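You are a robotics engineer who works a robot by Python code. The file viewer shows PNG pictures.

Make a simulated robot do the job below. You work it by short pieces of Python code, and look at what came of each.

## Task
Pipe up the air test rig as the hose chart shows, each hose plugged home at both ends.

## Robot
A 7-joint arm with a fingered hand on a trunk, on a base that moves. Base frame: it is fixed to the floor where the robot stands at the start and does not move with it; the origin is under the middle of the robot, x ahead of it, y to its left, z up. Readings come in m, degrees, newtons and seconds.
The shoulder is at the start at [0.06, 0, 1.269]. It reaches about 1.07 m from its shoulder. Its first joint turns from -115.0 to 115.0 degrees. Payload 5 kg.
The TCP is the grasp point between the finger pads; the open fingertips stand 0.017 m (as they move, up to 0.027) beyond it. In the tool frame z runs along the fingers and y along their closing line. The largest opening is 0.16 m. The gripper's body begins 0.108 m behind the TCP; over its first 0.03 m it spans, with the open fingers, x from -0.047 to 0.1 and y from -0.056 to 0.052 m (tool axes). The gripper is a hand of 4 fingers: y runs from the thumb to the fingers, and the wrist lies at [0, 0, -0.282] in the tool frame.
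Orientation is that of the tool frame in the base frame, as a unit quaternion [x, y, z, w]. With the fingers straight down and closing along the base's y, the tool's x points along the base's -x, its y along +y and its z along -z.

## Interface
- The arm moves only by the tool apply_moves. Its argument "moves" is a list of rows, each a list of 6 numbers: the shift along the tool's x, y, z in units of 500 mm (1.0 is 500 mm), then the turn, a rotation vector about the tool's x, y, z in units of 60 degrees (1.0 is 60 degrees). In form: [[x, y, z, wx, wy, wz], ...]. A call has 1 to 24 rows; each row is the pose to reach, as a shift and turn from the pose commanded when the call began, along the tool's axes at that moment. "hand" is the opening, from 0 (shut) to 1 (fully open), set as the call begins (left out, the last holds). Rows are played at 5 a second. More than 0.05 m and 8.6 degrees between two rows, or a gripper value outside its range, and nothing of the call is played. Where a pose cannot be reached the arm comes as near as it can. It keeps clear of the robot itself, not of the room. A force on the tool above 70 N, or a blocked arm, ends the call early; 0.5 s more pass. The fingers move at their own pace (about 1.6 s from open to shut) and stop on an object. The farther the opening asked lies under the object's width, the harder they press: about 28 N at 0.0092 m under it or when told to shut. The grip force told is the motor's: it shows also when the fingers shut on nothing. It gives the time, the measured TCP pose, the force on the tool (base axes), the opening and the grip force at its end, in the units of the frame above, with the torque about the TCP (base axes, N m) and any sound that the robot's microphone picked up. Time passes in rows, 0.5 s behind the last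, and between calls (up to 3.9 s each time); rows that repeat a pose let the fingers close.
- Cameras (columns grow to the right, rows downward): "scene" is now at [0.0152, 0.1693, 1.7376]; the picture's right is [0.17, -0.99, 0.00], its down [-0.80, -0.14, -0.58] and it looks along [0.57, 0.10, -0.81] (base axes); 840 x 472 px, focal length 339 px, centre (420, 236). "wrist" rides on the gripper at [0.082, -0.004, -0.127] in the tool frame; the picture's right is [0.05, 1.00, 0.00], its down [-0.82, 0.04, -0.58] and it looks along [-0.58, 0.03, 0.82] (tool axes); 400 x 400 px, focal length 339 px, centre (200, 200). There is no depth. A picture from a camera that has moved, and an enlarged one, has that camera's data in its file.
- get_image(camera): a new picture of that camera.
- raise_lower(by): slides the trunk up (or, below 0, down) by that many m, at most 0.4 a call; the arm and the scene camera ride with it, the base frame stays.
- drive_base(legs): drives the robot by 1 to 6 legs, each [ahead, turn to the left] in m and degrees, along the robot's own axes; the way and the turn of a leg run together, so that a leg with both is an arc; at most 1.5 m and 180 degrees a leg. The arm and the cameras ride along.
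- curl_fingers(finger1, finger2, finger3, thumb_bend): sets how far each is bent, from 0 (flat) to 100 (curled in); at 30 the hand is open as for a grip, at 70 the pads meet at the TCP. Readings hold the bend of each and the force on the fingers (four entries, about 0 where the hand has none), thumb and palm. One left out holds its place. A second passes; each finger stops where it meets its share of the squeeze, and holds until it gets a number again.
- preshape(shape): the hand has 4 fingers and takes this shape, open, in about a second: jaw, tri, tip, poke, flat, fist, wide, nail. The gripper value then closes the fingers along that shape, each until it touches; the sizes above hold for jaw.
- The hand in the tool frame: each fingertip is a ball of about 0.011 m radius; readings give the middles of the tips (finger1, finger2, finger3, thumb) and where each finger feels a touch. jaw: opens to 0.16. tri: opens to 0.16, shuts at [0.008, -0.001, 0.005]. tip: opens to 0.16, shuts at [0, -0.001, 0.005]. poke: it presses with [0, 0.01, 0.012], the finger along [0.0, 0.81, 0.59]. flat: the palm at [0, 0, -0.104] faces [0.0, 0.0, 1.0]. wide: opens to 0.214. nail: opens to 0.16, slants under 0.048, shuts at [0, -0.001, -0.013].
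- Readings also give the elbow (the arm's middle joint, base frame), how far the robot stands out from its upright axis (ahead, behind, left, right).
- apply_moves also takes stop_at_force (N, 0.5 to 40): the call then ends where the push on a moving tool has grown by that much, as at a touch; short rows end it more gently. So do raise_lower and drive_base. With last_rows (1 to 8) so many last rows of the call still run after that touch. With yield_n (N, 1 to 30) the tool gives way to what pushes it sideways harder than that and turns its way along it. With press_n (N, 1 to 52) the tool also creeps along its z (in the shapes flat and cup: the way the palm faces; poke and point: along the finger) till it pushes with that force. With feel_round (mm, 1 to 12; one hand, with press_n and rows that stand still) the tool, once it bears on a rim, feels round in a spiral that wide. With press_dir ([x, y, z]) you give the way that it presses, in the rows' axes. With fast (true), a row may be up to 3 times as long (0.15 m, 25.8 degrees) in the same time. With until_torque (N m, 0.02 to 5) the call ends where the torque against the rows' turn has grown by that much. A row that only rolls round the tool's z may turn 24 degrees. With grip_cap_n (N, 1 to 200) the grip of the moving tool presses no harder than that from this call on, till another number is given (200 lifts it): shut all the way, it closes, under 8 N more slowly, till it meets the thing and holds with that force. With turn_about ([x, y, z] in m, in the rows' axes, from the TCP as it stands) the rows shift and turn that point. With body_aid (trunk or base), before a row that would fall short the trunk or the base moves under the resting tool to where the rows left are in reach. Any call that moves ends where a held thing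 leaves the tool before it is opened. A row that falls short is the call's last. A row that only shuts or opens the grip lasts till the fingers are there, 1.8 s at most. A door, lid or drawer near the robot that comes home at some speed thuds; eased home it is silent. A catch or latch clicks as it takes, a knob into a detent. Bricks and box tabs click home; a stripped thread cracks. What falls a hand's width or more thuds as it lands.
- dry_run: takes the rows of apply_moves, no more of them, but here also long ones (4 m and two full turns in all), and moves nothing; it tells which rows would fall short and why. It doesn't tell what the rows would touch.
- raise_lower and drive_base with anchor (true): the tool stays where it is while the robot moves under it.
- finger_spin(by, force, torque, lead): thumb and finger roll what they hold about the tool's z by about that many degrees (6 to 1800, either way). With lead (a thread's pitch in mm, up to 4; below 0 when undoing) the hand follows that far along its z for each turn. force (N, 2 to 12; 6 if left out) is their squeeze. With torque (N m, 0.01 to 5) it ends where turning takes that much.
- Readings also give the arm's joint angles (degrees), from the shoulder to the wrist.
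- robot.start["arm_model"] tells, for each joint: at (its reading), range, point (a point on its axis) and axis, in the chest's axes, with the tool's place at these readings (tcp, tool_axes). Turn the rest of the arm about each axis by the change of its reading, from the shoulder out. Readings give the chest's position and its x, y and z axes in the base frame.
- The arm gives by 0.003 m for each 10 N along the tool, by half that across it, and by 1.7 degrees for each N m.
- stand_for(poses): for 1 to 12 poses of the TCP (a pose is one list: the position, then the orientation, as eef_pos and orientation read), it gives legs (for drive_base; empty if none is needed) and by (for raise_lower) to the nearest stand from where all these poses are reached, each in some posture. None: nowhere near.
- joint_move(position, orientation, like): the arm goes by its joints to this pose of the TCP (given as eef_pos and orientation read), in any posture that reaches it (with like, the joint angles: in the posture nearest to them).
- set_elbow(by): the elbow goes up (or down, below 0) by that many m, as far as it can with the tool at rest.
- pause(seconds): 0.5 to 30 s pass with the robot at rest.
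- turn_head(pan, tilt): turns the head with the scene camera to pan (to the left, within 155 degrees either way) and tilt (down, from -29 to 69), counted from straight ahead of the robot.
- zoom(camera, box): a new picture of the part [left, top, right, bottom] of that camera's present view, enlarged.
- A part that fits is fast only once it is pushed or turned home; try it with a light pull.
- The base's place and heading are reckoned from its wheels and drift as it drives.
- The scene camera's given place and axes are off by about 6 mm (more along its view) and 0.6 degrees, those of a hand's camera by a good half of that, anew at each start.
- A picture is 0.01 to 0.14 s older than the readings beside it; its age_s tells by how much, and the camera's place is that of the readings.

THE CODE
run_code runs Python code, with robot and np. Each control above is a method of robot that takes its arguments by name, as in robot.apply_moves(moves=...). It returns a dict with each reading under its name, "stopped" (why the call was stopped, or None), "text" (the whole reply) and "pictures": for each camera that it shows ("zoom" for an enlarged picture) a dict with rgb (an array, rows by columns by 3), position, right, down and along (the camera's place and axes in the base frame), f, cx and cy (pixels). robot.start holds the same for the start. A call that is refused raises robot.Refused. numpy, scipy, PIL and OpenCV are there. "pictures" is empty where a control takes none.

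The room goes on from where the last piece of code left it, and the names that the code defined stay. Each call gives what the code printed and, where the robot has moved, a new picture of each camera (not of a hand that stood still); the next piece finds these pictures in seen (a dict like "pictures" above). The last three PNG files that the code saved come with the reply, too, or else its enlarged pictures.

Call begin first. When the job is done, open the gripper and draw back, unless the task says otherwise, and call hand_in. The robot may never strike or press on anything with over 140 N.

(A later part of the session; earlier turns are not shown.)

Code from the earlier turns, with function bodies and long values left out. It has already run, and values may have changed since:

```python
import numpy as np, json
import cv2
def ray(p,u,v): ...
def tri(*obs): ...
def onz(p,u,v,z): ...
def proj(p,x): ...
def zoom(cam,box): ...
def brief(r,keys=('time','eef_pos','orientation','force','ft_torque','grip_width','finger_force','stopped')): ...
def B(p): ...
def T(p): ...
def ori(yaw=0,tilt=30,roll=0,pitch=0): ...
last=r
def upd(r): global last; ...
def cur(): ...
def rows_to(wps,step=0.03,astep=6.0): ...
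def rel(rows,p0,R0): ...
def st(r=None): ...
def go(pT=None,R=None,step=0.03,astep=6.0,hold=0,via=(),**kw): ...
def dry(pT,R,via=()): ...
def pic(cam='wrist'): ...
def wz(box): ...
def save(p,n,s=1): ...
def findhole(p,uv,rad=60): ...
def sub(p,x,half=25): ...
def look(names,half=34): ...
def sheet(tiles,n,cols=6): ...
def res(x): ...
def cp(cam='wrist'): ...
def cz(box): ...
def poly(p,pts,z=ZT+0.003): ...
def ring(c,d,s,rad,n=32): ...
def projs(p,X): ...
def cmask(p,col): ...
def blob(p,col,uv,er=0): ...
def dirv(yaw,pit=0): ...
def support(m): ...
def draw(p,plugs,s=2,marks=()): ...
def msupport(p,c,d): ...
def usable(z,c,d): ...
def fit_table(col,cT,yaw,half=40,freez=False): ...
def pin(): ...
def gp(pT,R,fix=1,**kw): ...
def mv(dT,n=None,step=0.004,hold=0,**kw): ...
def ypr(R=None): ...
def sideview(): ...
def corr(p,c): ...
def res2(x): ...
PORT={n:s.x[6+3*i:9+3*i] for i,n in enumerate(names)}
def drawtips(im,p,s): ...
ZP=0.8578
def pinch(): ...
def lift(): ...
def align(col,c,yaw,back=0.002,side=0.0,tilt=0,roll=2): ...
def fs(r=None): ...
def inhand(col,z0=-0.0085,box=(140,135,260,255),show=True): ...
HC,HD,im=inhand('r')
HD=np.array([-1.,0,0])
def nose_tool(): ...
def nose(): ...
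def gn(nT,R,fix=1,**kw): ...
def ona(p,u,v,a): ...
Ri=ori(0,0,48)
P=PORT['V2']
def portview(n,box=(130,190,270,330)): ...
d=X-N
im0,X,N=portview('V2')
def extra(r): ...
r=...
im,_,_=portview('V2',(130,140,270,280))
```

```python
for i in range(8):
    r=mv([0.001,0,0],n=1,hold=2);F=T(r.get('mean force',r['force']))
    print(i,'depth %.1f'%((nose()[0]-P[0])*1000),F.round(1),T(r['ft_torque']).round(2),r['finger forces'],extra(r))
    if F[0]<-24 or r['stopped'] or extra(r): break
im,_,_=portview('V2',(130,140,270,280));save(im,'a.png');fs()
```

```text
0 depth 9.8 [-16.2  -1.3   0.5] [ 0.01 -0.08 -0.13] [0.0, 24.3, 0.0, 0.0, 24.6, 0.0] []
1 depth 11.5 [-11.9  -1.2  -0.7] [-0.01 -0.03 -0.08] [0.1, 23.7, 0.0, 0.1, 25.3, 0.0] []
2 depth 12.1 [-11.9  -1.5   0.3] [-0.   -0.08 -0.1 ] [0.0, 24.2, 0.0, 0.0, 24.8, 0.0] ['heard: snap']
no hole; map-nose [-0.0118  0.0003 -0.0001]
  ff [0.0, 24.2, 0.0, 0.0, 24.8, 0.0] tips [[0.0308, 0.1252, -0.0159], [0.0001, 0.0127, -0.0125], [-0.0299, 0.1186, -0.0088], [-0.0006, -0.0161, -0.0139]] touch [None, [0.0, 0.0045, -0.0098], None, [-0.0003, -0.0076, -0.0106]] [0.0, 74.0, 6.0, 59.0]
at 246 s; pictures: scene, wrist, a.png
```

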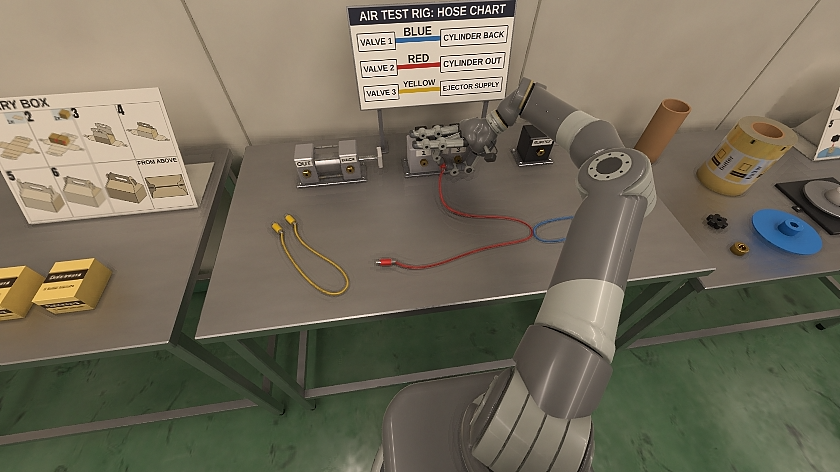

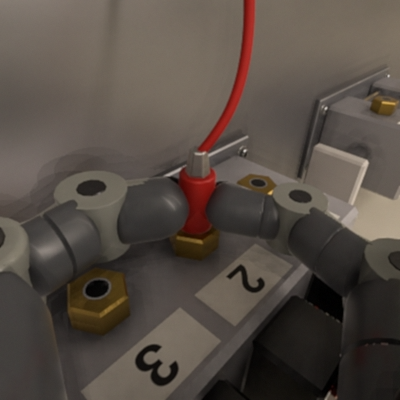

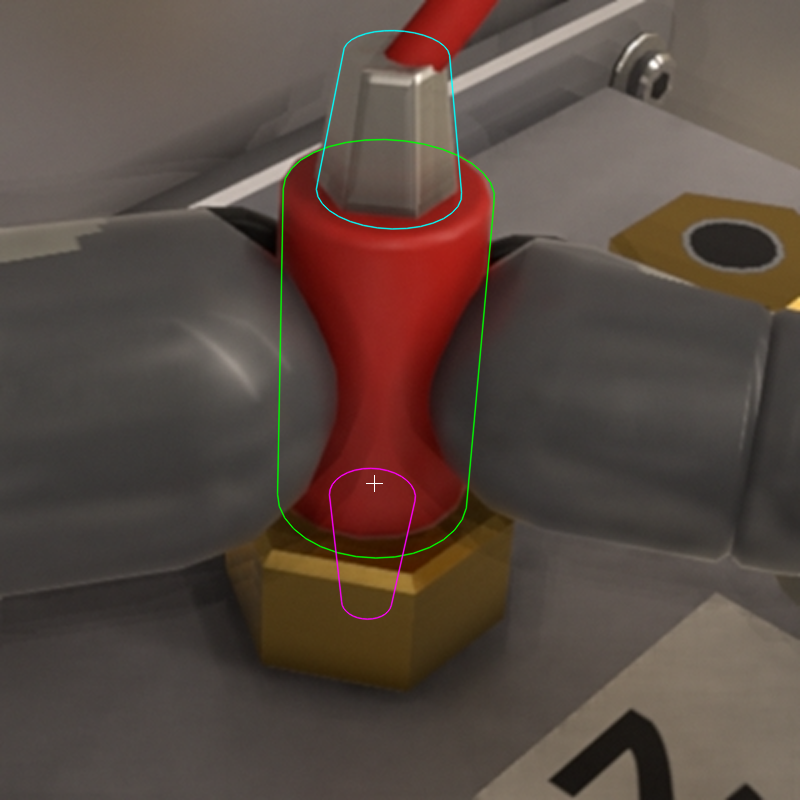

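```python
def stepa(d,tag=''):
    r=mv([d,0,0],n=max(1,int(abs(d)/0.001)),hold=2);F=T(r.get('mean force',r['force']))
    print(tag,'depth %.1f'%((nose()[0]-P[0])*1000),F.round(1),r['finger forces'],extra(r));return F
for i in range(2): F=stepa(0.001,'push')
for i in range(14):
    F=stepa(-0.0015 if F[0]<-3 else -0.001,'back')
    if F[0]>4.5: break
im,_,_=portview('V2',(130,140,270,280));save(im,'a.png')
```

```text
push depth 12.6 [-12.1  -1.6  -0.6] [0.0, 23.7, 0.0, 0.1, 25.1, 0.1] []
push depth 13.0 [-13.9  -1.2   0.4] [0.1, 24.2, 0.0, 0.0, 24.7, 0.0] []
back depth 12.9 [-11.9  -1.2  -0. ] [0.0, 24.3, 0.0, 0.0, 24.7, 0.1] []
back depth 12.8 [-8.2  0.   1. ] [0.0, 24.6, 0.0, 0.0, 23.9, 0.1] []
back depth 12.5 [-1.8  0.2  1. ] [0.1, 24.5, 0.1, 0.0, 23.8, 0.0] []
back depth 12.5 [-1.6  0.5  0.2] [0.0, 24.4, 0.0, 0.1, 23.7, 0.1] []
back depth 12.5 [-1.9 -0.   0.5] [0.0, 24.2, 0.1, 0.1, 23.6, 0.0] []
back depth 12.3 [2.2 1.6 0.2] [0.0, 24.6, 0.0, 0.1, 23.0, 0.1] []
back depth 12.0 [ 5.6  0.9 -0.1] [0.0, 24.4, 0.1, 0.0, 23.7, 0.0] []
no hole; map-nose [-0.0119  0.0004  0.0005]
at 252 s; pictures: scene, wrist, a.png
```

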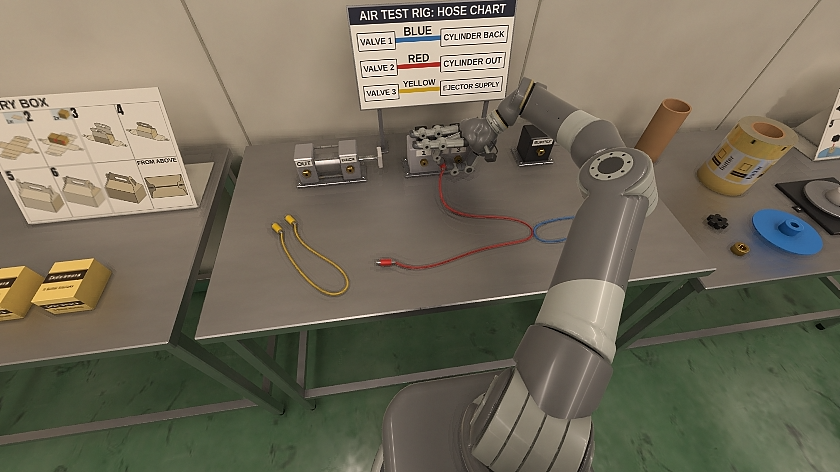

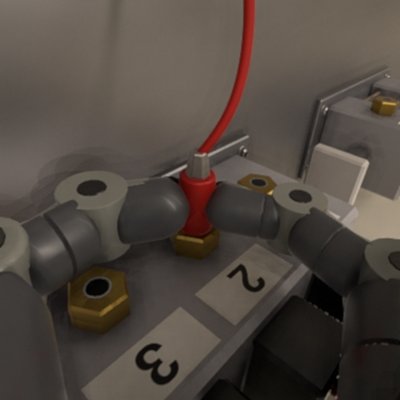

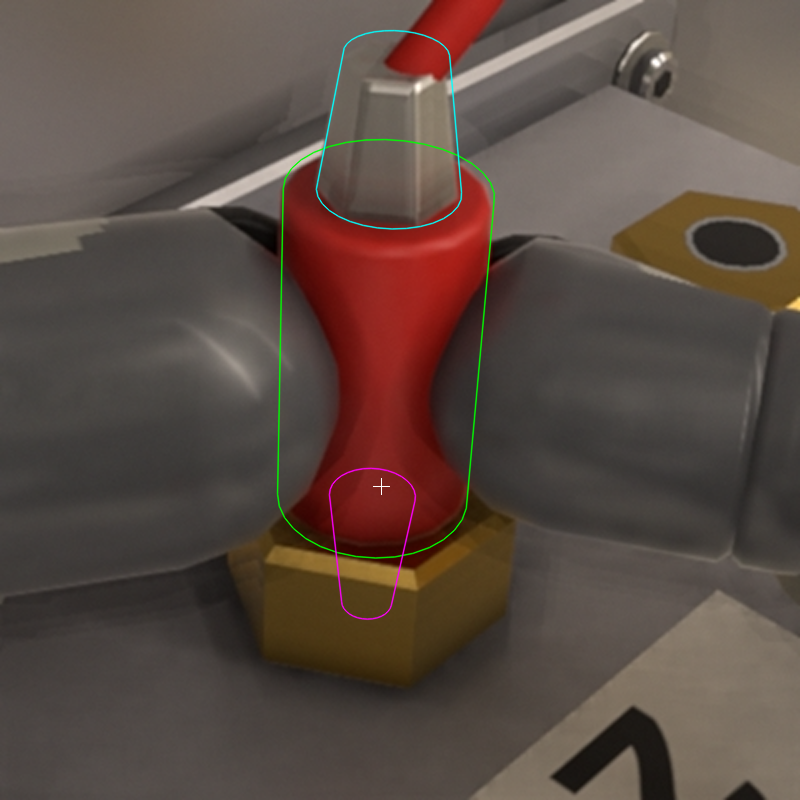

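```python
F=stepa(0.0015,'ease')
r=upd(robot.apply_moves(moves=[[0]*6]*6,hand=0.17));st();fs();print(r['shape'])
a=cz([130,140,270,280]);save(a,'a.png',2)
```

```text
ease depth 12.2 [ 3.8  1.3 -1.4] [0.0, 23.6, 0.1, 0.0, 23.1, 0.0] []
t 254.9 pT [0.8757 0.0192 0.897 ] F_T [ 0.9  0.2 -0.2] w 0.0279 ff 0.0 stop None q [42.8, 73.7, 60.4, 55.1, -37.9, 93.4, -125.1] 
  ff [0.0, 0.0, 0.1, 0.1, 0.1, 0.0] tips [[0.0302, 0.1246, -0.0145], [0.0005, 0.024, -0.0116], [-0.0299, 0.1236, -0.0147], [0.0001, -0.0278, -0.0141]] touch None [0.0, 68.0, 2.0, 53.0]
nail
at 255 s; pictures: scene, wrist, a.png
```

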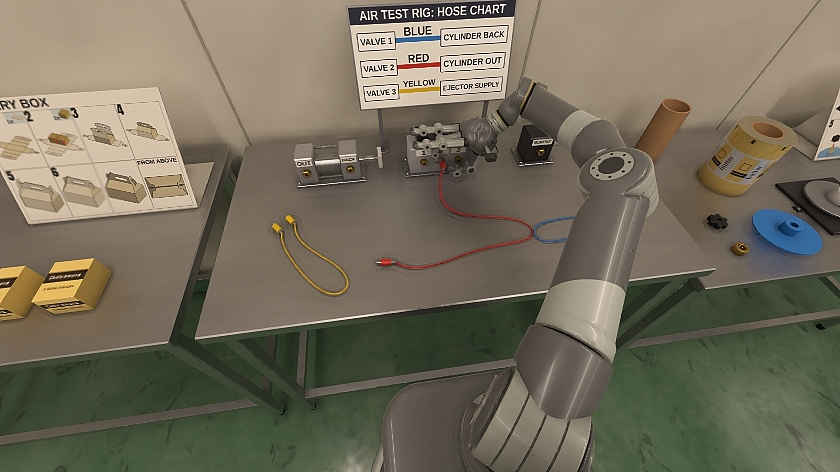

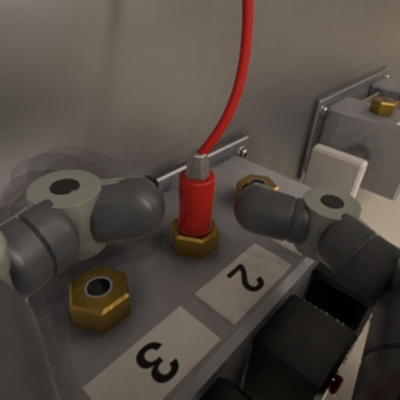

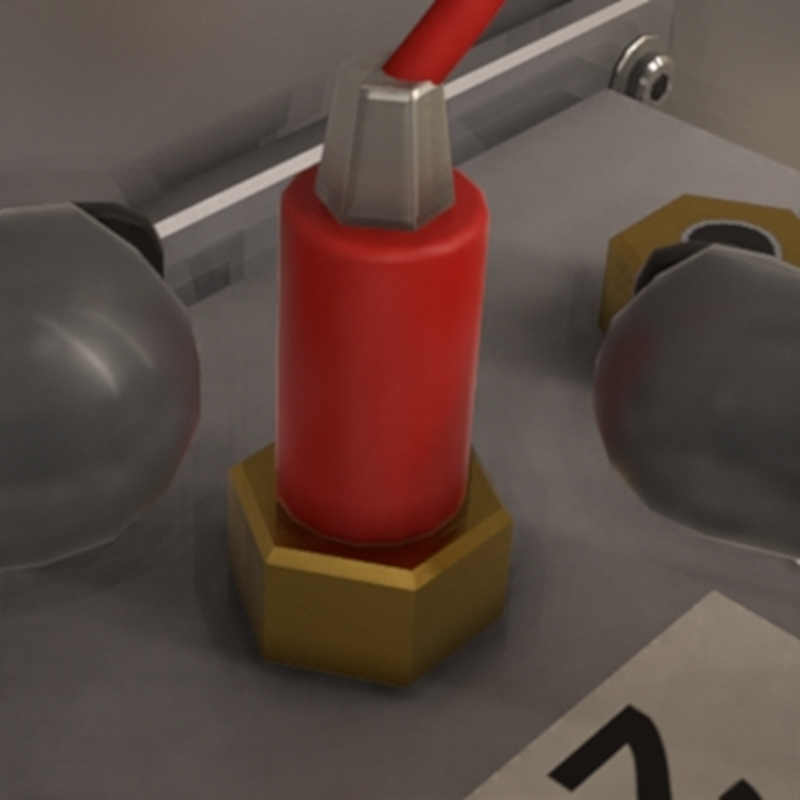

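```python
def retreat():
    R=cur()[1];return mv(-T(R[:,2])*0.045+np.array([-0.012,0,0]),step=0.006,stop_at_force=6)
r=retreat();st()
go([0.79,-0.06,0.99],ori(0,10,0),step=0.02);st()
upd(robot.preshape(shape='tip'));PIN_TIP=np.array([0,-0.0006,0.005]);PIN_NAIL=np.array([0,-0.0007,-0.0128]);PIN=PIN_TIP
dry([0.64,-0.38,0.94],ori(-95,0,0))
go([0.64,-0.38,0.94],ori(-95,0,0),hand=0.135,hold=4);st();print(last['elbow'])
p=cp();save(p,'a.png',2)
```

```text
t 257.3 pT [ 0.8639 -0.0146  0.9273] F_T [ 0.5  0.1 -0.3] w 0.0279 ff 0.0 stop None q [45.3, 71.2, 60.3, 54.6, -38.5, 98.3, -128.1] 
t 259.6 pT [ 0.7911 -0.0601  0.9908] F_T [ 0.9 -0.6  0.2] w 0.0282 ff 0.1 stop None q [49.4, 34.4, 55.2, 91.5, -51.7, 70.9, -96.6] 
every row is in reach
fingertips at the last pose, as now bent (base frame): [[0.846, -0.02, 0.954], [0.819, -0.061, 0.932], [0.865, -0.077, 0.955], [0.653, -0.119, 0.934]]
t 264.7 pT [ 0.6374 -0.3779  0.9371] F_T [-0.3 -0.3 -0.4] w 0.0214 ff 0.0 stop None q [63.9, 37.2, 30.9, 83.4, -41.8, 76.3, -46.2] 
[0.3664, -0.037, 1.35]
at 265 s; pictures: scene, wrist, a.png
```

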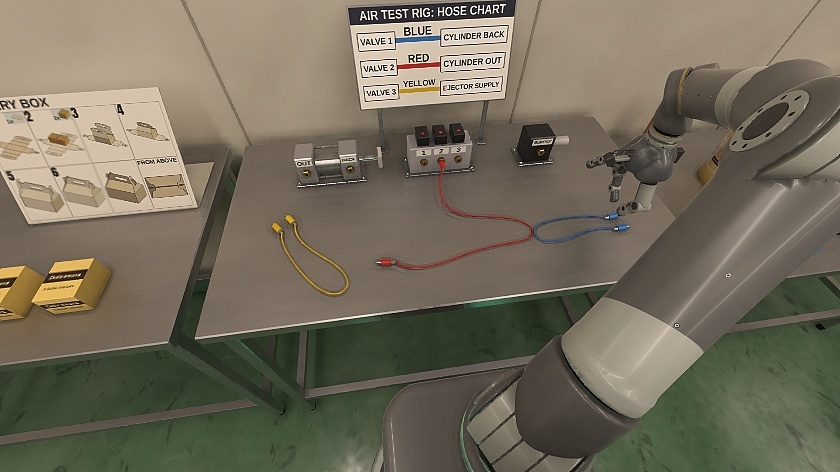

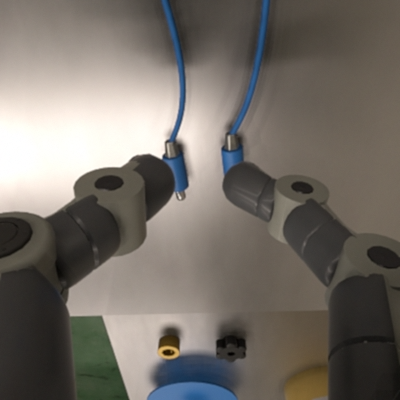

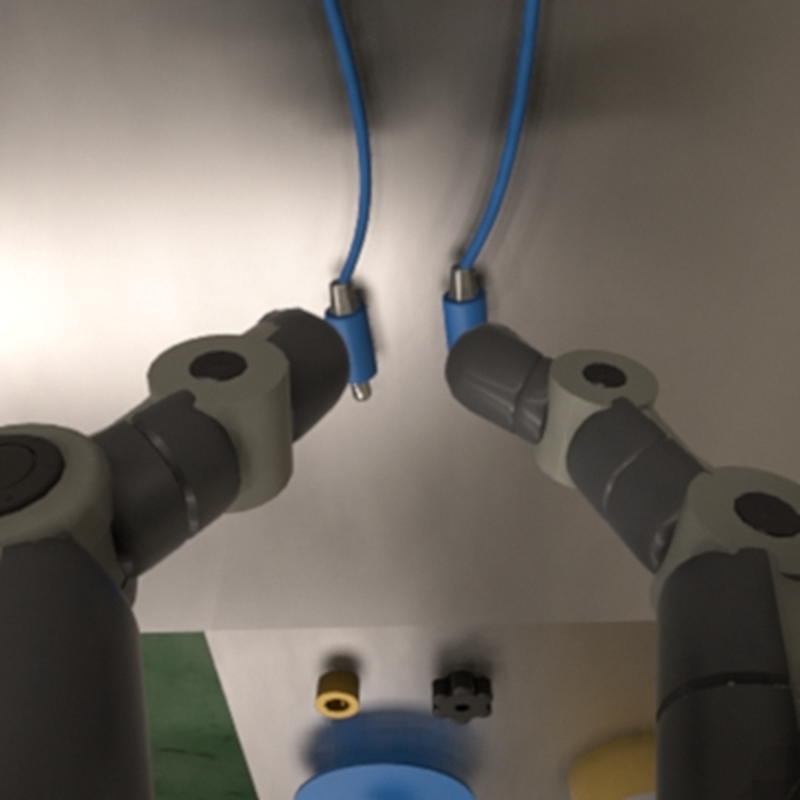

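```python
c=T(onz(p,233,159,ZP));cb2=T(onz(p,176,172,ZP));print(c,cb2)
gp([c[0],c[1]+0.005,0.905],ori(-84,0,-1),hold=3,fix=0)
c,yaw,a=align('b',c,-84,back=0.001,side=0.001,roll=-1)
r=upd(robot.apply_moves(moves=[[0]*6]*8,hand=0.0,press_n=3,grip_cap_n=4));st();fs()
b=cz([130,120,270,260]);save(np.hstack([a['rgb'],b['rgb']]),'a.png',1.5)
```

```text
[ 0.6572 -0.4075  0.8578] [ 0.618  -0.4164  0.8578]
plug [ 0.6566 -0.4119  0.8578] yaw -84.3 rms px 1.0
plug [ 0.6573 -0.4122  0.8578] yaw -84.3 rms px 0.55
corr [-0.0014  0.0004 -0.037 ] [-84.1   0.1  -1. ]
t 271.1 pT [ 0.6597 -0.4101  0.8699] F_T [-0.1 -0.4  1.3] w 0.0209 ff 0.1 stop stopped in row 12: the force on the tool changed by as much as was asked; the commanded pose now lies on the row's line, as far along as the tool got q [62.1, 48.0, 30.4, 76.0, -46.6, 74.7, -55.1] 
[ 0.659  -0.4102  0.8649] [0.1, 2.1, 0.0, 0.0, 0.1, 0.0]
t 273.5 pT [ 0.6586 -0.4114  0.8675] F_T [-0.4  0.3  2.5] w 0.0098 ff 3.9 stop None q [62.0, 48.2, 30.3, 75.7, -46.7, 74.9, -55.2] 
  ff [0.0, 3.6, 0.0, 0.1, 6.2, 0.1] tips [[0.0296, 0.1063, -0.0011], [0.0005, 0.0152, 0.0065], [-0.03, 0.1062, -0.0012], [0.0004, -0.0169, 0.0043]] touch [None, [0.0011, 0.0074, 0.0091], None, [0.0002, -0.0121, 0.0126]] [18.0, 68.0, 18.0, 67.0]
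at 274 s; pictures: scene, wrist, a.png
```

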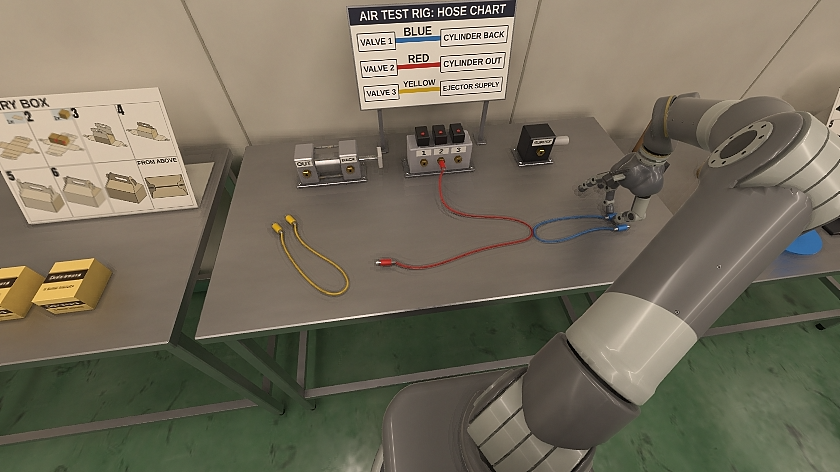

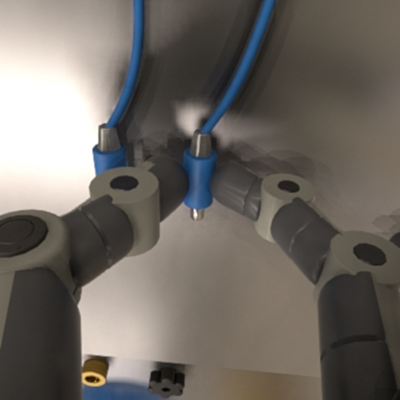

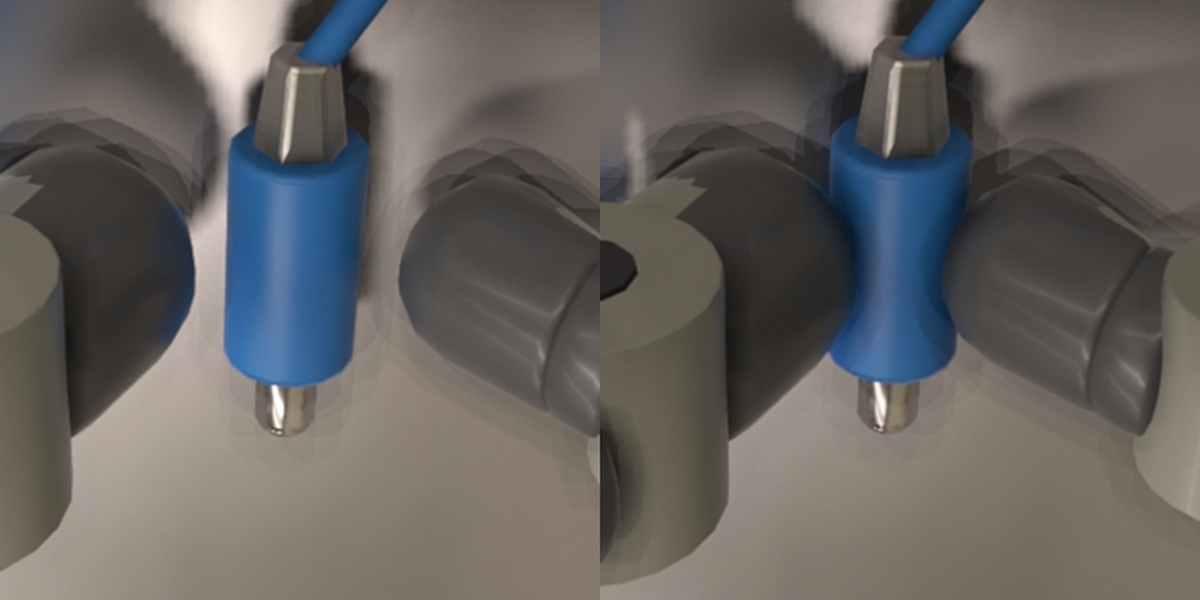

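```python
def slide(dT,dyaw=0):
    mv([0,0,0.004],step=0.002)
    y=ypr();q=pin()
    r=gp(q+np.array(dT),ori(y[0]+dyaw,0,-1),step=0.008,astep=3,fix=0,hold=1);st()
    r=mv([0,0,-0.008],step=0.001,stop_at_force=2);q=pin()
    r=upd(robot.apply_moves(moves=[[0]*6]*5,hand=0.15))
    r=mv([0,0,0.05],step=0.008);st()
    return q,y[0]+dyaw
def tonail():
    global PIN
    upd(robot.preshape(shape='nail'));PIN=PIN_NAIL
    go(hold=10,hand=0.15)
q,yaw=slide([0.05,0.005,0],8)
tonail()
c,yaw,a=align('b',[q[0],q[1],ZP],yaw,back=0.003,roll=1.5)
save(a,'a.png',2)
```

```text
t 276.3 pT [ 0.7087 -0.4038  0.8706] F_T [-0.6  0.6 -0.4] w 0.0093 ff 4.0 stop None q [56.3, 52.8, 29.9, 66.2, -49.2, 80.4, -63.2] 
t 281.7 pT [ 0.7079 -0.4054  0.9188] F_T [-0.1 -0.1  0.2] w 0.0235 ff 0.0 stop None q [55.8, 49.8, 29.3, 63.7, -49.1, 86.0, -66.9] 
plug [ 0.7063 -0.406   0.8578] yaw -74.9 rms px 1.02
plug [ 0.7064 -0.4064  0.8578] yaw -74.8 rms px 0.6
corr [ 0.0001 -0.0002 -0.0363] [-75.2   0.1   1.2]
t 293.4 pT [ 0.7078 -0.4024  0.8496] F_T [-0.5  0.6  1.7] w 0.0243 ff 0.1 stop stopped in row 14: the force on the tool changed by as much as was asked; the commanded pose now lies on the row's line, as far along as the tool got q [57.6, 53.1, 29.7, 69.3, -46.1, 74.3, -62.6] 
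[ 0.7069 -0.4027  0.8624] [0.0, 0.0, 0.1, 0.1, 2.1, 0.0]
at 293 s; pictures: scene, wrist, a.png
```

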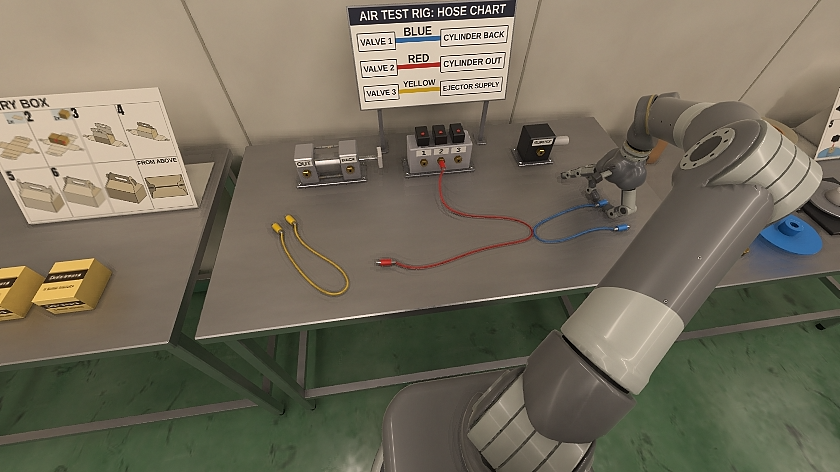

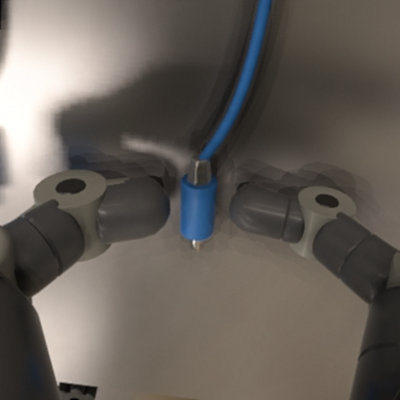

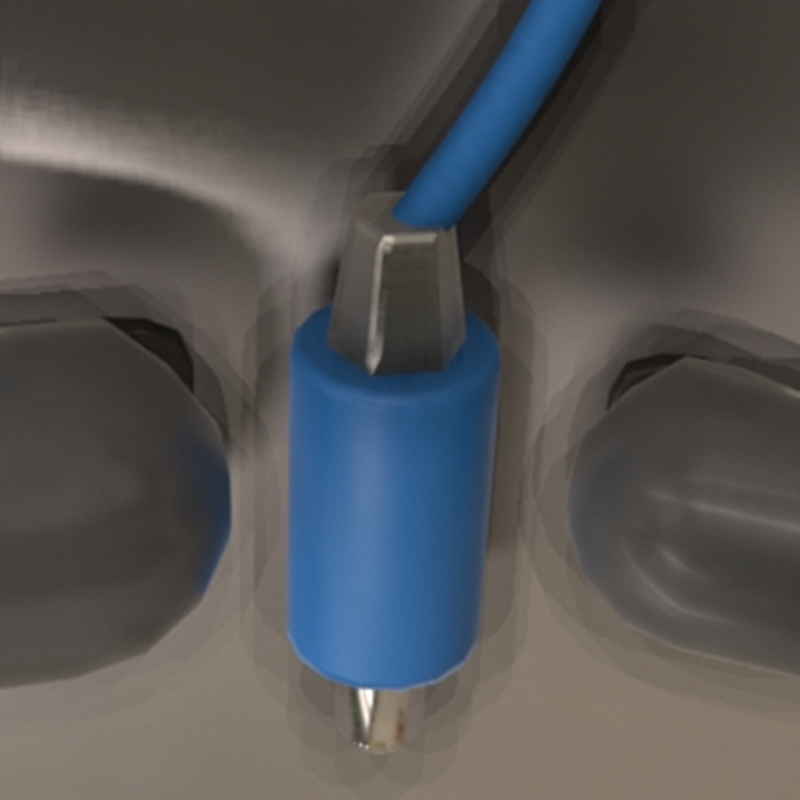

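```python
def take(col):
    global HC,HD
    r=upd(robot.apply_moves(moves=[[0]*6]*3,press_n=4));print(pin(),r['finger forces'])
    r=upd(robot.apply_moves(moves=[[0]*6]*10,hand=0.0,press_n=3,grip_cap_n=5));st();fs()
    a=cz([140,135,260,255])
    r=mv([0,0,0.028],step=0.007,hold=1);st();fs()
    if r['stopped'] or min(r['finger forces'][1],r['finger forces'][4])<2: print('NOT HELD');return a['rgb']
    for cap in (12,200):
        r=upd(robot.apply_moves(moves=[[0]*6]*8,hand=0.0,grip_cap_n=cap));st()
    fs()
    if min(r['finger forces'][1],r['finger forces'][4])<18: print('WEAK');return a['rgb']
    r=upd(robot.curl_fingers(finger1=0,finger3=0));r=upd(robot.pause(seconds=1));fs()
    HC,d,im=inhand(col);HD=np.array([-1.,0,0])
    return np.hstack([cv2.resize(a['rgb'],None,fx=2,fy=2,interpolation=cv2.INTER_CUBIC),im])
save(take('b'),'a.png')
```

```text
[ 0.7066 -0.4027  0.8622] [0.0, 0.0, 0.0, 0.0, 4.3, 0.0]
t 297.4 pT [ 0.7095 -0.4026  0.8524] F_T [1.5 0.6 4.1] w 0.0092 ff 5.6 stop None q [58.5, 52.7, 30.4, 70.0, -45.2, 73.1, -62.7] 
  ff [1.7, 4.0, 2.9, 0.1, 4.0, 0.1] tips [[0.0308, 0.1089, -0.0035], [-0.0001, 0.0137, -0.0125], [-0.0299, 0.1068, -0.0021], [0.0001, -0.0194, -0.0146]] touch [[0.0303, 0.1093, 0.0067], [0.0, 0.0052, -0.0099], [-0.0302, 0.1065, 0.0068], [0.0003, -0.0084, -0.0105]] [15.0, 73.0, 17.0, 57.0]
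t 298.6 pT [ 0.7073 -0.4021  0.8766] F_T [-0.4  0.3  0.5] w 0.0092 ff 5.0 stop None q [57.8, 51.0, 29.9, 68.8, -45.6, 76.8, -64.4] 
  ff [0.0, 3.9, 0.1, 0.1, 4.0, 0.1] tips [[0.0298, 0.1077, -0.0017], [-0.0001, 0.0137, -0.0125], [-0.0301, 0.1006, 0.0013], [0.0001, -0.0194, -0.0146]] touch [None, [-0.0005, 0.0054, -0.0103], None, [0.0001, -0.009, -0.0108]] [17.0, 73.0, 22.0, 57.0]
t 300.3 pT [ 0.7074 -0.4036  0.8768] F_T [ 0.   0.  -0.2] w 0.0082 ff 11.9 stop None q [57.8, 51.0, 29.8, 68.7, -45.6, 76.9, -64.4] 
t 302.0 pT [ 0.7074 -0.4036  0.8768] F_T [-0.1  0.  -0.3] w 0.0065 ff 27.6 stop None q [57.8, 51.0, 29.8, 68.7, -45.6, 76.9, -64.4] 
  ff [0.0, 22.9, 0.0, 0.1, 23.6, 0.0] tips [[0.0299, 0.0959, 0.0041], [-0.0006, 0.0132, -0.0127], [-0.0302, 0.0949, 0.0036], [0.0001, -0.0173, -0.0153]] touch [None, [0.0001, 0.0071, -0.0103], None, [0.0001, -0.0083, -0.0121]] [26.0, 74.0, 26.0, 87.0]
  ff [0.0, 22.7, 0.0, 0.0, 23.4, 0.1] tips [[0.0305, 0.1247, -0.0151], [-0.0006, 0.0132, -0.0127], [-0.0293, 0.1257, -0.0157], [0.0001, -0.0173, -0.0153]] touch [None, [-0.0006, 0.0058, -0.0099], None, [-0.0002, -0.0077, -0.0125]] [0.0, 74.0, 0.0, 87.0]
in hand mm [-3.2 -2.  -8.7] yaw(left),pitch(up) [ 1.2 -2.2] rms 0.93
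at 304 s; pictures: scene, wrist, a.png
```

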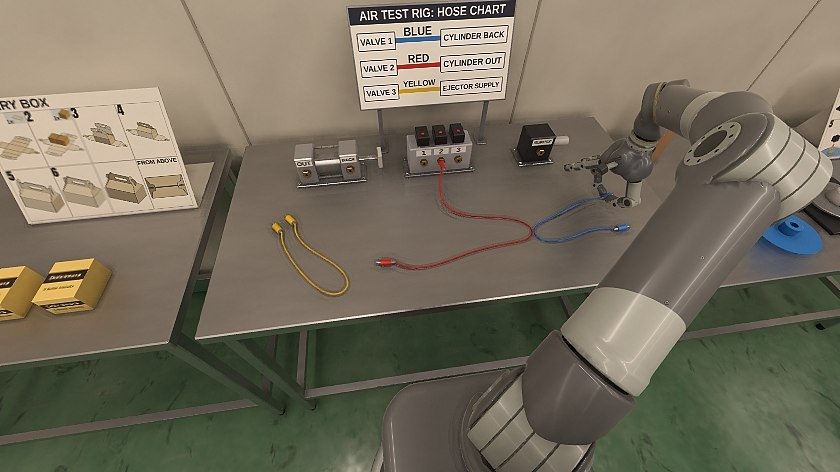

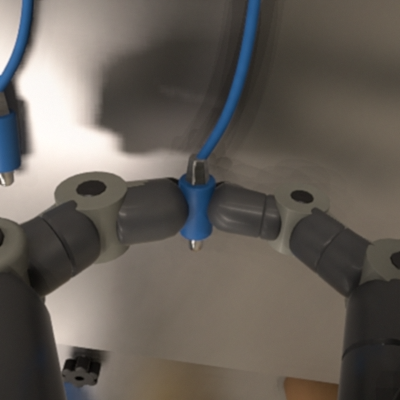

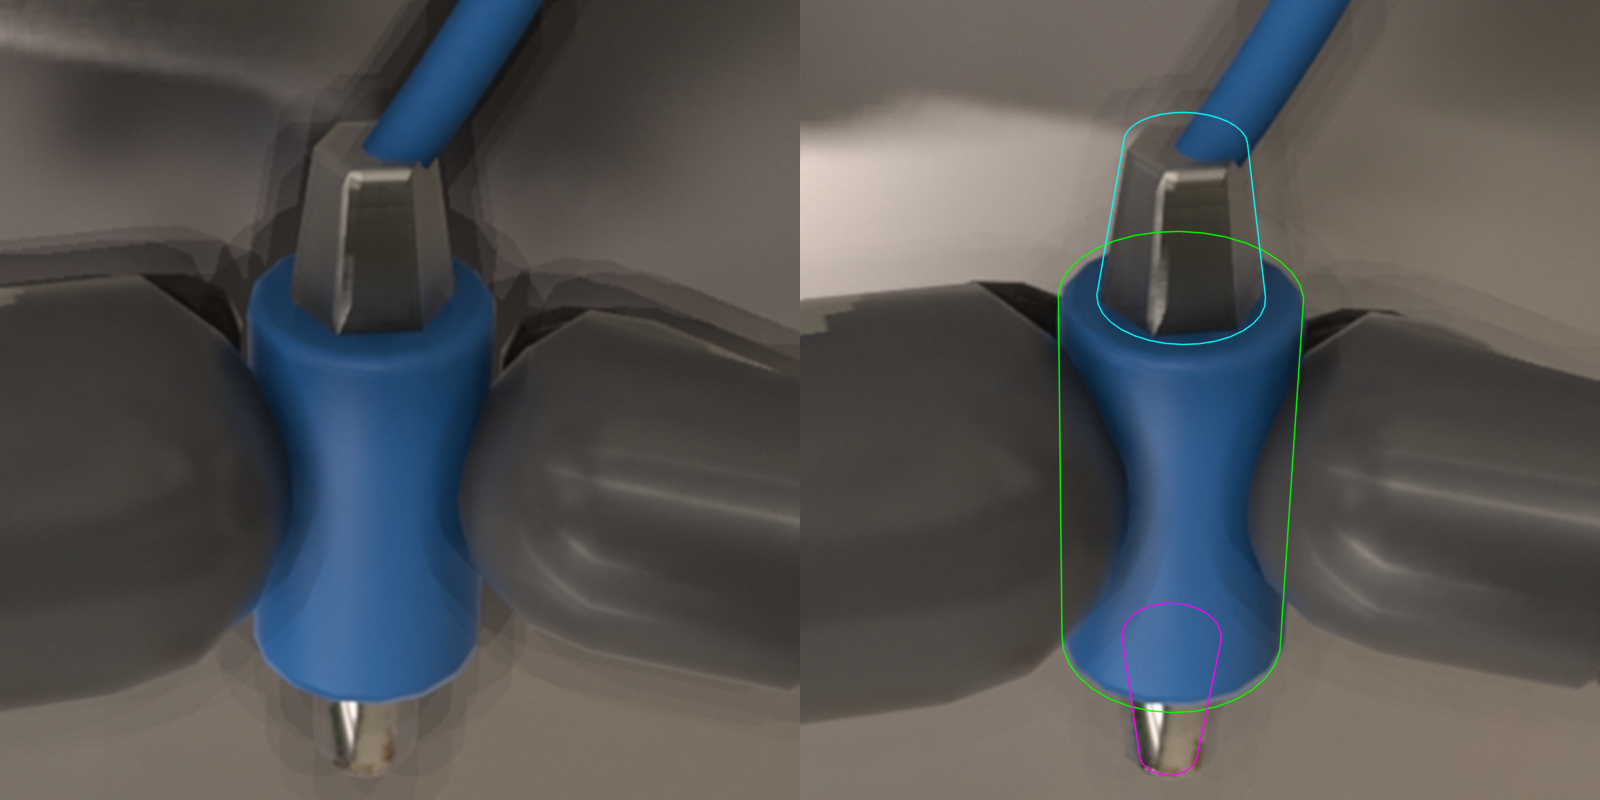

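```python
gn([0.73,-0.33,1.06],ori(-45,10,0),step=0.015,astep=4,fix=0);st()
gn([0.73,0.0,1.15],ori(0,20,0),step=0.015,astep=4,fix=0);st()
gn([0.73,0.2,1.17],ori(15,20,0),step=0.012,astep=4,fix=0,hold=3);st();fs()
save(zoom('scene',[330,110,650,300]),'a.png')
```

```text
t 306.9 pT [ 0.7135 -0.3093  1.0497] F_T [ 0.9 -0.3  0.3] w 0.1303 ff 23.8 stop None q [60.4, 29.4, 39.5, 81.7, -45.8, 78.7, -85.9] 
t 312.2 pT [0.7068 0.0032 1.1321] F_T [-0.5 -1.1 -0.4] w 0.1303 ff 22.6 stop None q [65.9, -1.7, 59.0, 104.9, -13.2, 65.9, -116.7] 
t 316.5 pT [0.7074 0.1949 1.1487] F_T [ 0.4 -0.6 -0.2] w 0.1303 ff 22.3 stop None q [53.7, 6.1, 74.9, 99.3, -28.5, 69.8, -100.7] 
  ff [0.1, 22.4, 0.0, 0.0, 23.0, 0.0] tips [[0.0305, 0.1247, -0.0151], [-0.0006, 0.0132, -0.0127], [-0.0293, 0.1257, -0.0157], [0.0001, -0.0173, -0.0153]] touch [None, [-0.0002, 0.0072, -0.0109], None, [0.0001, -0.008, -0.0111]] [0.0, 74.0, 0.0, 87.0]
at 317 s; pictures: scene, wrist, a.png
```

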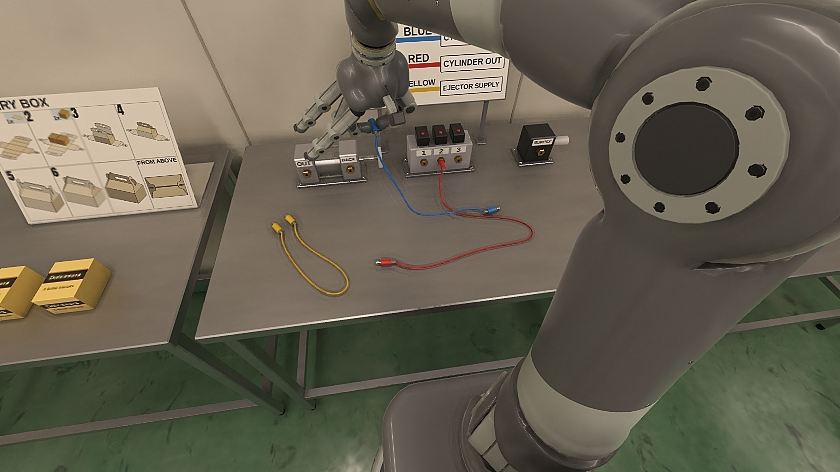

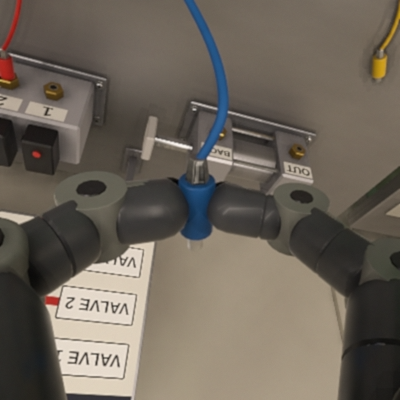

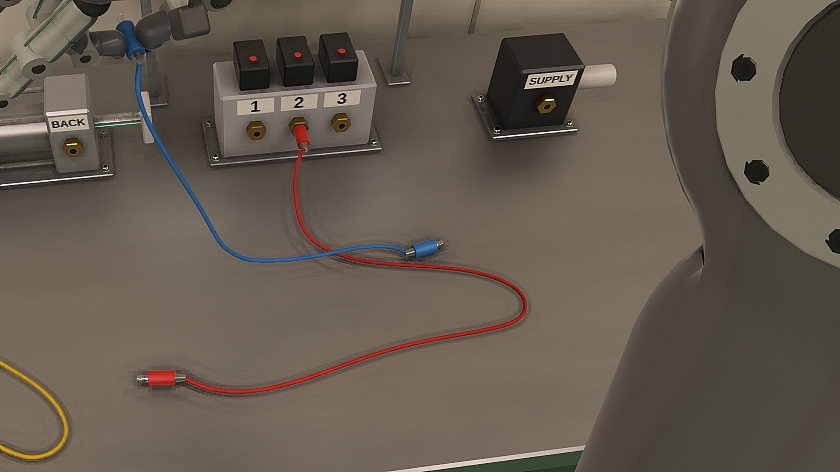

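```python
gn([0.73,0.26,1.23],ori(20,25,0),step=0.01,astep=4,fix=0,hold=2);st()
a=zoom('scene',[330,110,650,300])
gn([0.72,0.36,1.23],ori(25,25,0),step=0.01,astep=4,fix=0,hold=3);st();fs()
b=zoom('scene',[330,110,650,300])
save(np.vstack([a['rgb'],b['rgb']]),'a.png')
```

```text
t 319.2 pT [0.709  0.2521 1.2108] F_T [-0.   0.1 -0.2] w 0.1303 ff 22.6 stop None q [51.6, 4.3, 77.4, 92.5, -27.1, 72.6, -103.4] 
t 322.4 pT [0.6983 0.3537 1.2107] F_T [ 0.2 -0.2 -0.6] w 0.1303 ff 22.9 stop None q [25.3, 15.1, 70.9, 86.3, -45.4, 77.0, -89.3] 
  ff [0.0, 22.3, 0.1, 0.1, 22.9, 0.0] tips [[0.0305, 0.1247, -0.0151], [-0.0006, 0.0132, -0.0127], [-0.0293, 0.1257, -0.0157], [0.0001, -0.0173, -0.0153]] touch [None, [0.0003, 0.0059, -0.0104], None, [-0.0005, -0.0078, -0.0116]] [0.0, 74.0, 0.0, 87.0]
at 323 s; pictures: scene, wrist, a.png
```

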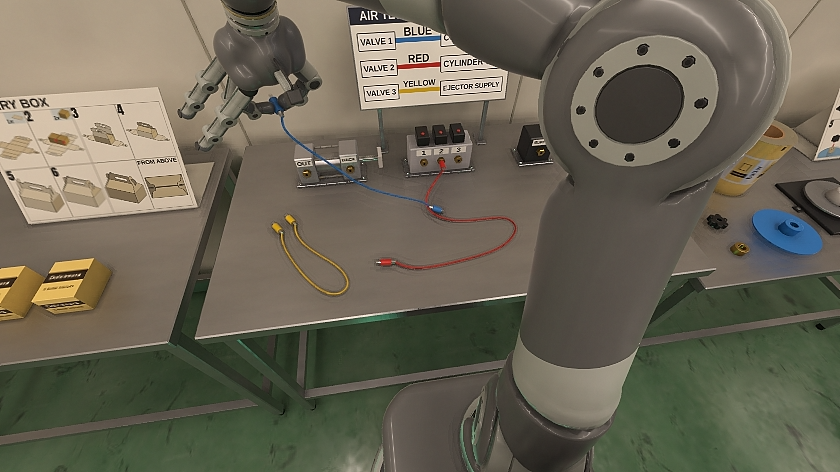

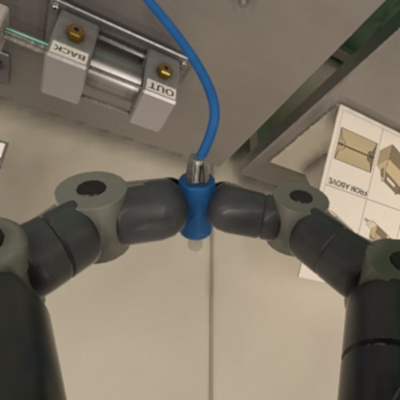

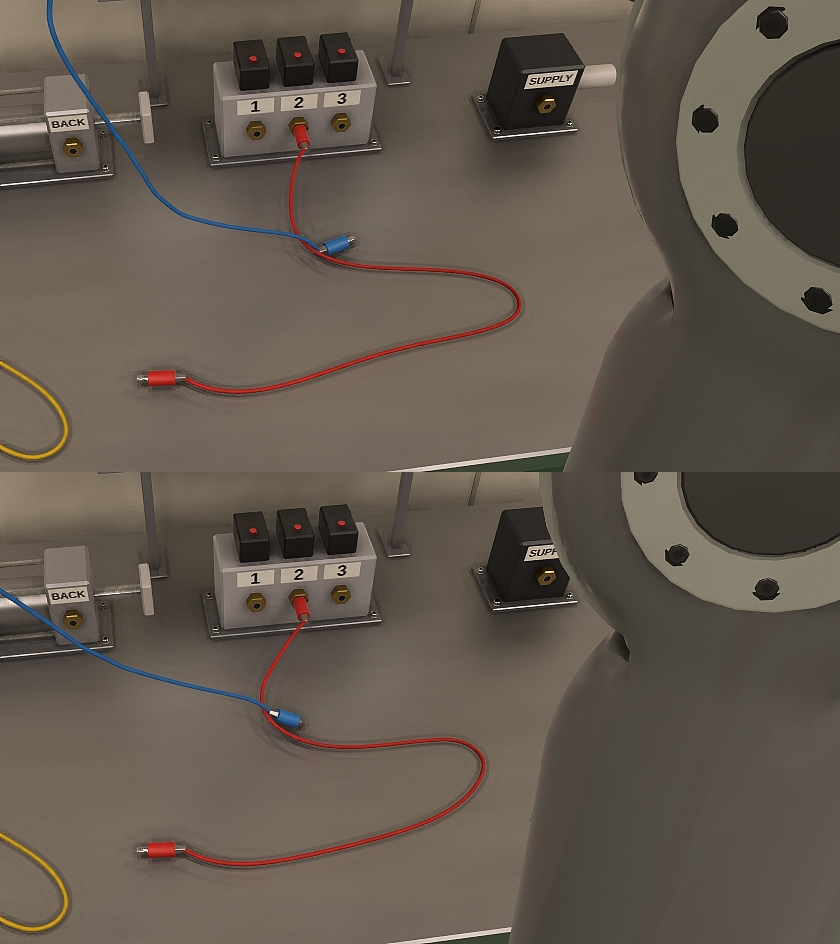

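```python
dry(np.array([0.70,0.22,1.335]),ori(20,40,0))
gn([0.72,0.29,1.29],ori(22,33,0),step=0.01,astep=3,fix=0);st()
gn([0.72,0.21,1.345],ori(20,40,0),step=0.008,astep=3,fix=0,hold=3);st();fs()
a=zoom('scene',[330,110,650,300]);save(a,'a.png')
```

```text
every row is in reach
fingertips at the last pose, as now bent (base frame): [[0.442, 0.552, 1.328], [0.538, 0.488, 1.345], [0.474, 0.584, 1.367], [0.557, 0.466, 1.347]]
t 325.7 pT [0.7033 0.2856 1.2652] F_T [ 0.   0.9 -0.5] w 0.1303 ff 22.2 stop None q [51.3, -7.9, 69.7, 91.0, -9.1, 69.2, -113.8] 
t 329.1 pT [0.7048 0.2056 1.3223] F_T [ 0.2 -0.1 -0.6] w 0.1303 ff 22.4 stop None q [40.3, -14.7, 43.5, 92.9, 3.1, 69.9, -127.8] 
  ff [0.1, 22.1, 0.0, 0.0, 22.6, 0.0] tips [[0.0305, 0.1247, -0.0151], [0.0007, 0.0124, -0.013], [-0.0293, 0.1257, -0.0157], [0.0001, -0.0173, -0.0153]] touch [None, [0.0, 0.005, -0.0092], None, [-0.0002, -0.0076, -0.011]] [0.0, 74.0, 0.0, 87.0]
at 330 s; pictures: scene, wrist, a.png
```

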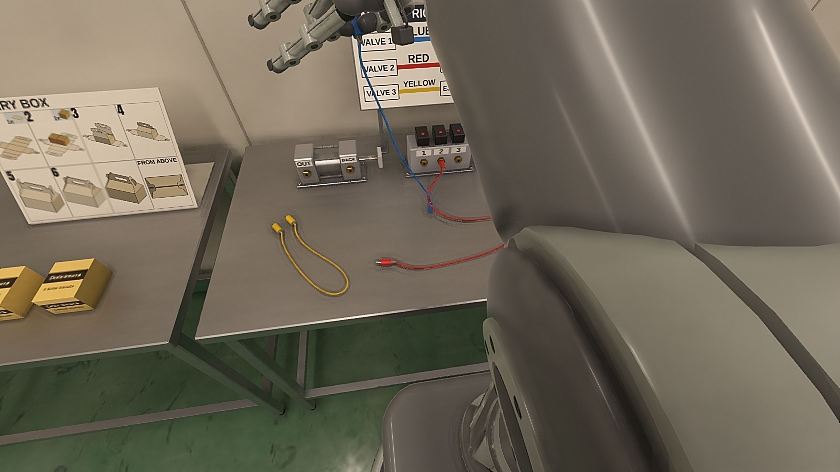

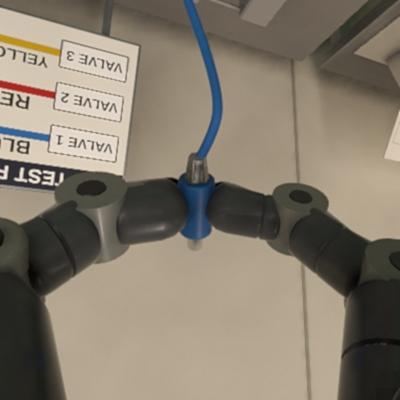

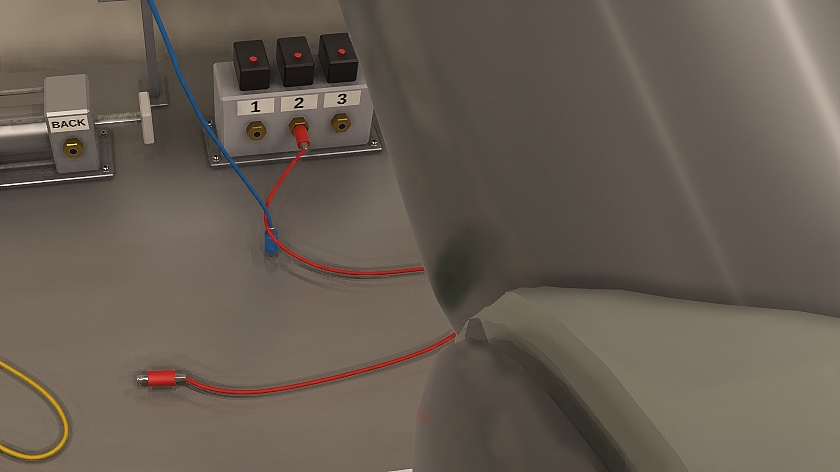

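```python
gn([0.72,0.19,1.38],ori(20,42,0),step=0.005,astep=3,fix=0,hold=4);st()
a=zoom('scene',[370,150,490,260])
gn([0.72,0.19,1.41],ori(20,44,0),step=0.005,astep=3,fix=0,hold=4);st()
b=zoom('scene',[370,150,490,260]);save(np.vstack([a['rgb'],b['rgb']]),'a.png')
```

```text
t 332.0 pT [0.7053 0.1877 1.3567] F_T [-0.3  0.2 -0.8] w 0.1303 ff 23.0 stop None q [39.5, -14.7, 39.9, 89.7, 3.2, 72.5, -130.8] 
t 334.3 pT [0.7068 0.188  1.3841] F_T [ 0.2  0.2 -0.4] w 0.1303 ff 22.0 stop None q [38.9, -14.1, 38.9, 86.1, 2.9, 74.3, -131.4]
at 335 s; pictures: scene, wrist, a.png
```

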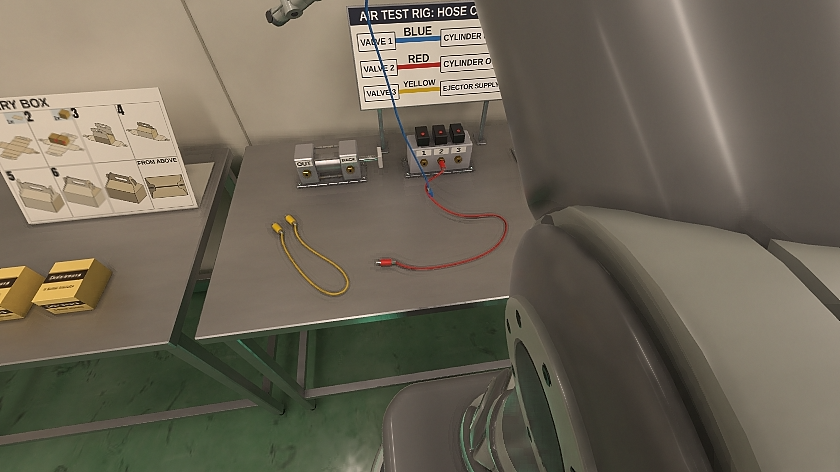

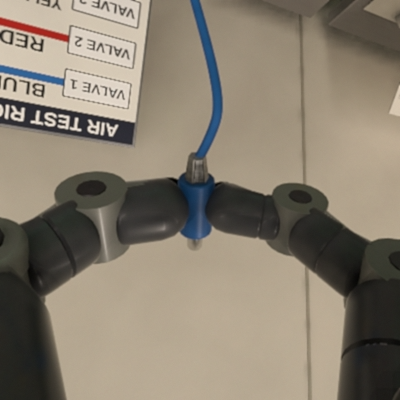

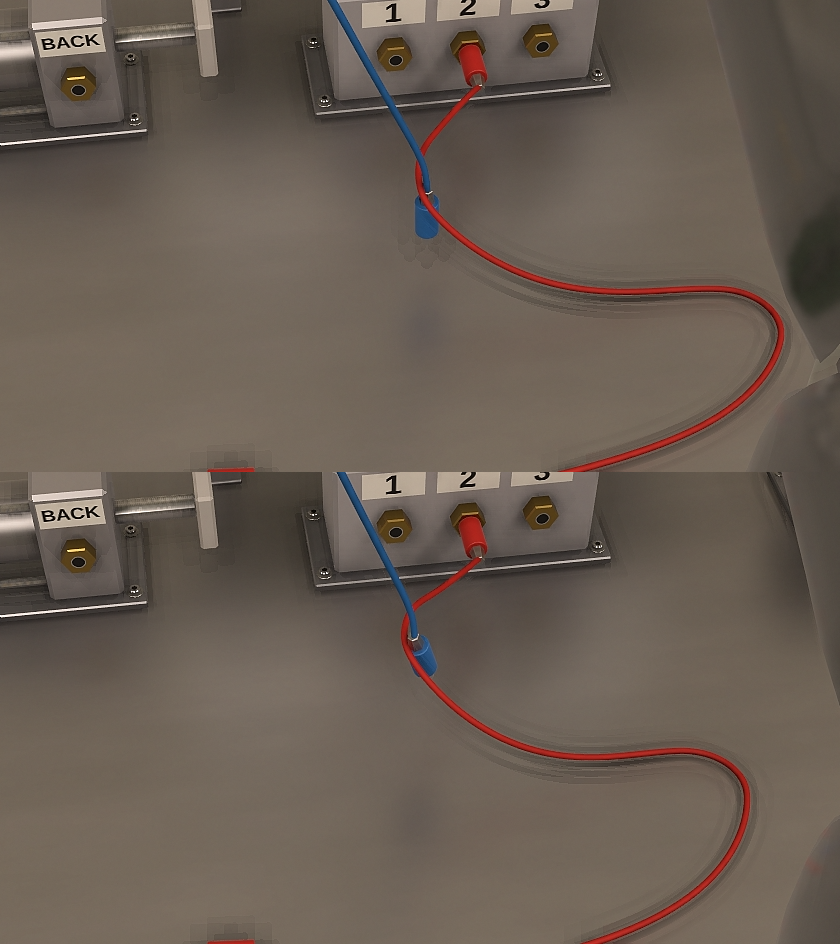

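```python
gn([0.74,0.08,1.41],ori(10,44,0),step=0.007,astep=3,fix=0,hold=2);st()
a=pic('scene')
gn([0.76,0.0,1.42],ori(5,44,0),step=0.006,astep=3,fix=0,hold=5);st();print(last['elbow'])
b=zoom('scene',[370,130,520,280]);save(np.vstack([a['rgb'],b['rgb']]),'a.png')
```

```text
t 339.4 pT [0.7249 0.0789 1.3844] F_T [ 0.1 -0.3 -0.2] w 0.1303 ff 22.2 stop None q [41.2, -11.9, 32.1, 85.8, 0.2, 74.0, -130.6] 
t 343.4 pT [0.7479 0.0003 1.3931] F_T [ 0.2 -0.1 -0.3] w 0.1303 ff 22.5 stop None q [42.7, -6.4, 28.8, 80.2, -3.7, 75.1, -130.8] 
[0.1512, 0.1383, 1.458]
at 343 s; pictures: scene, wrist, a.png
```

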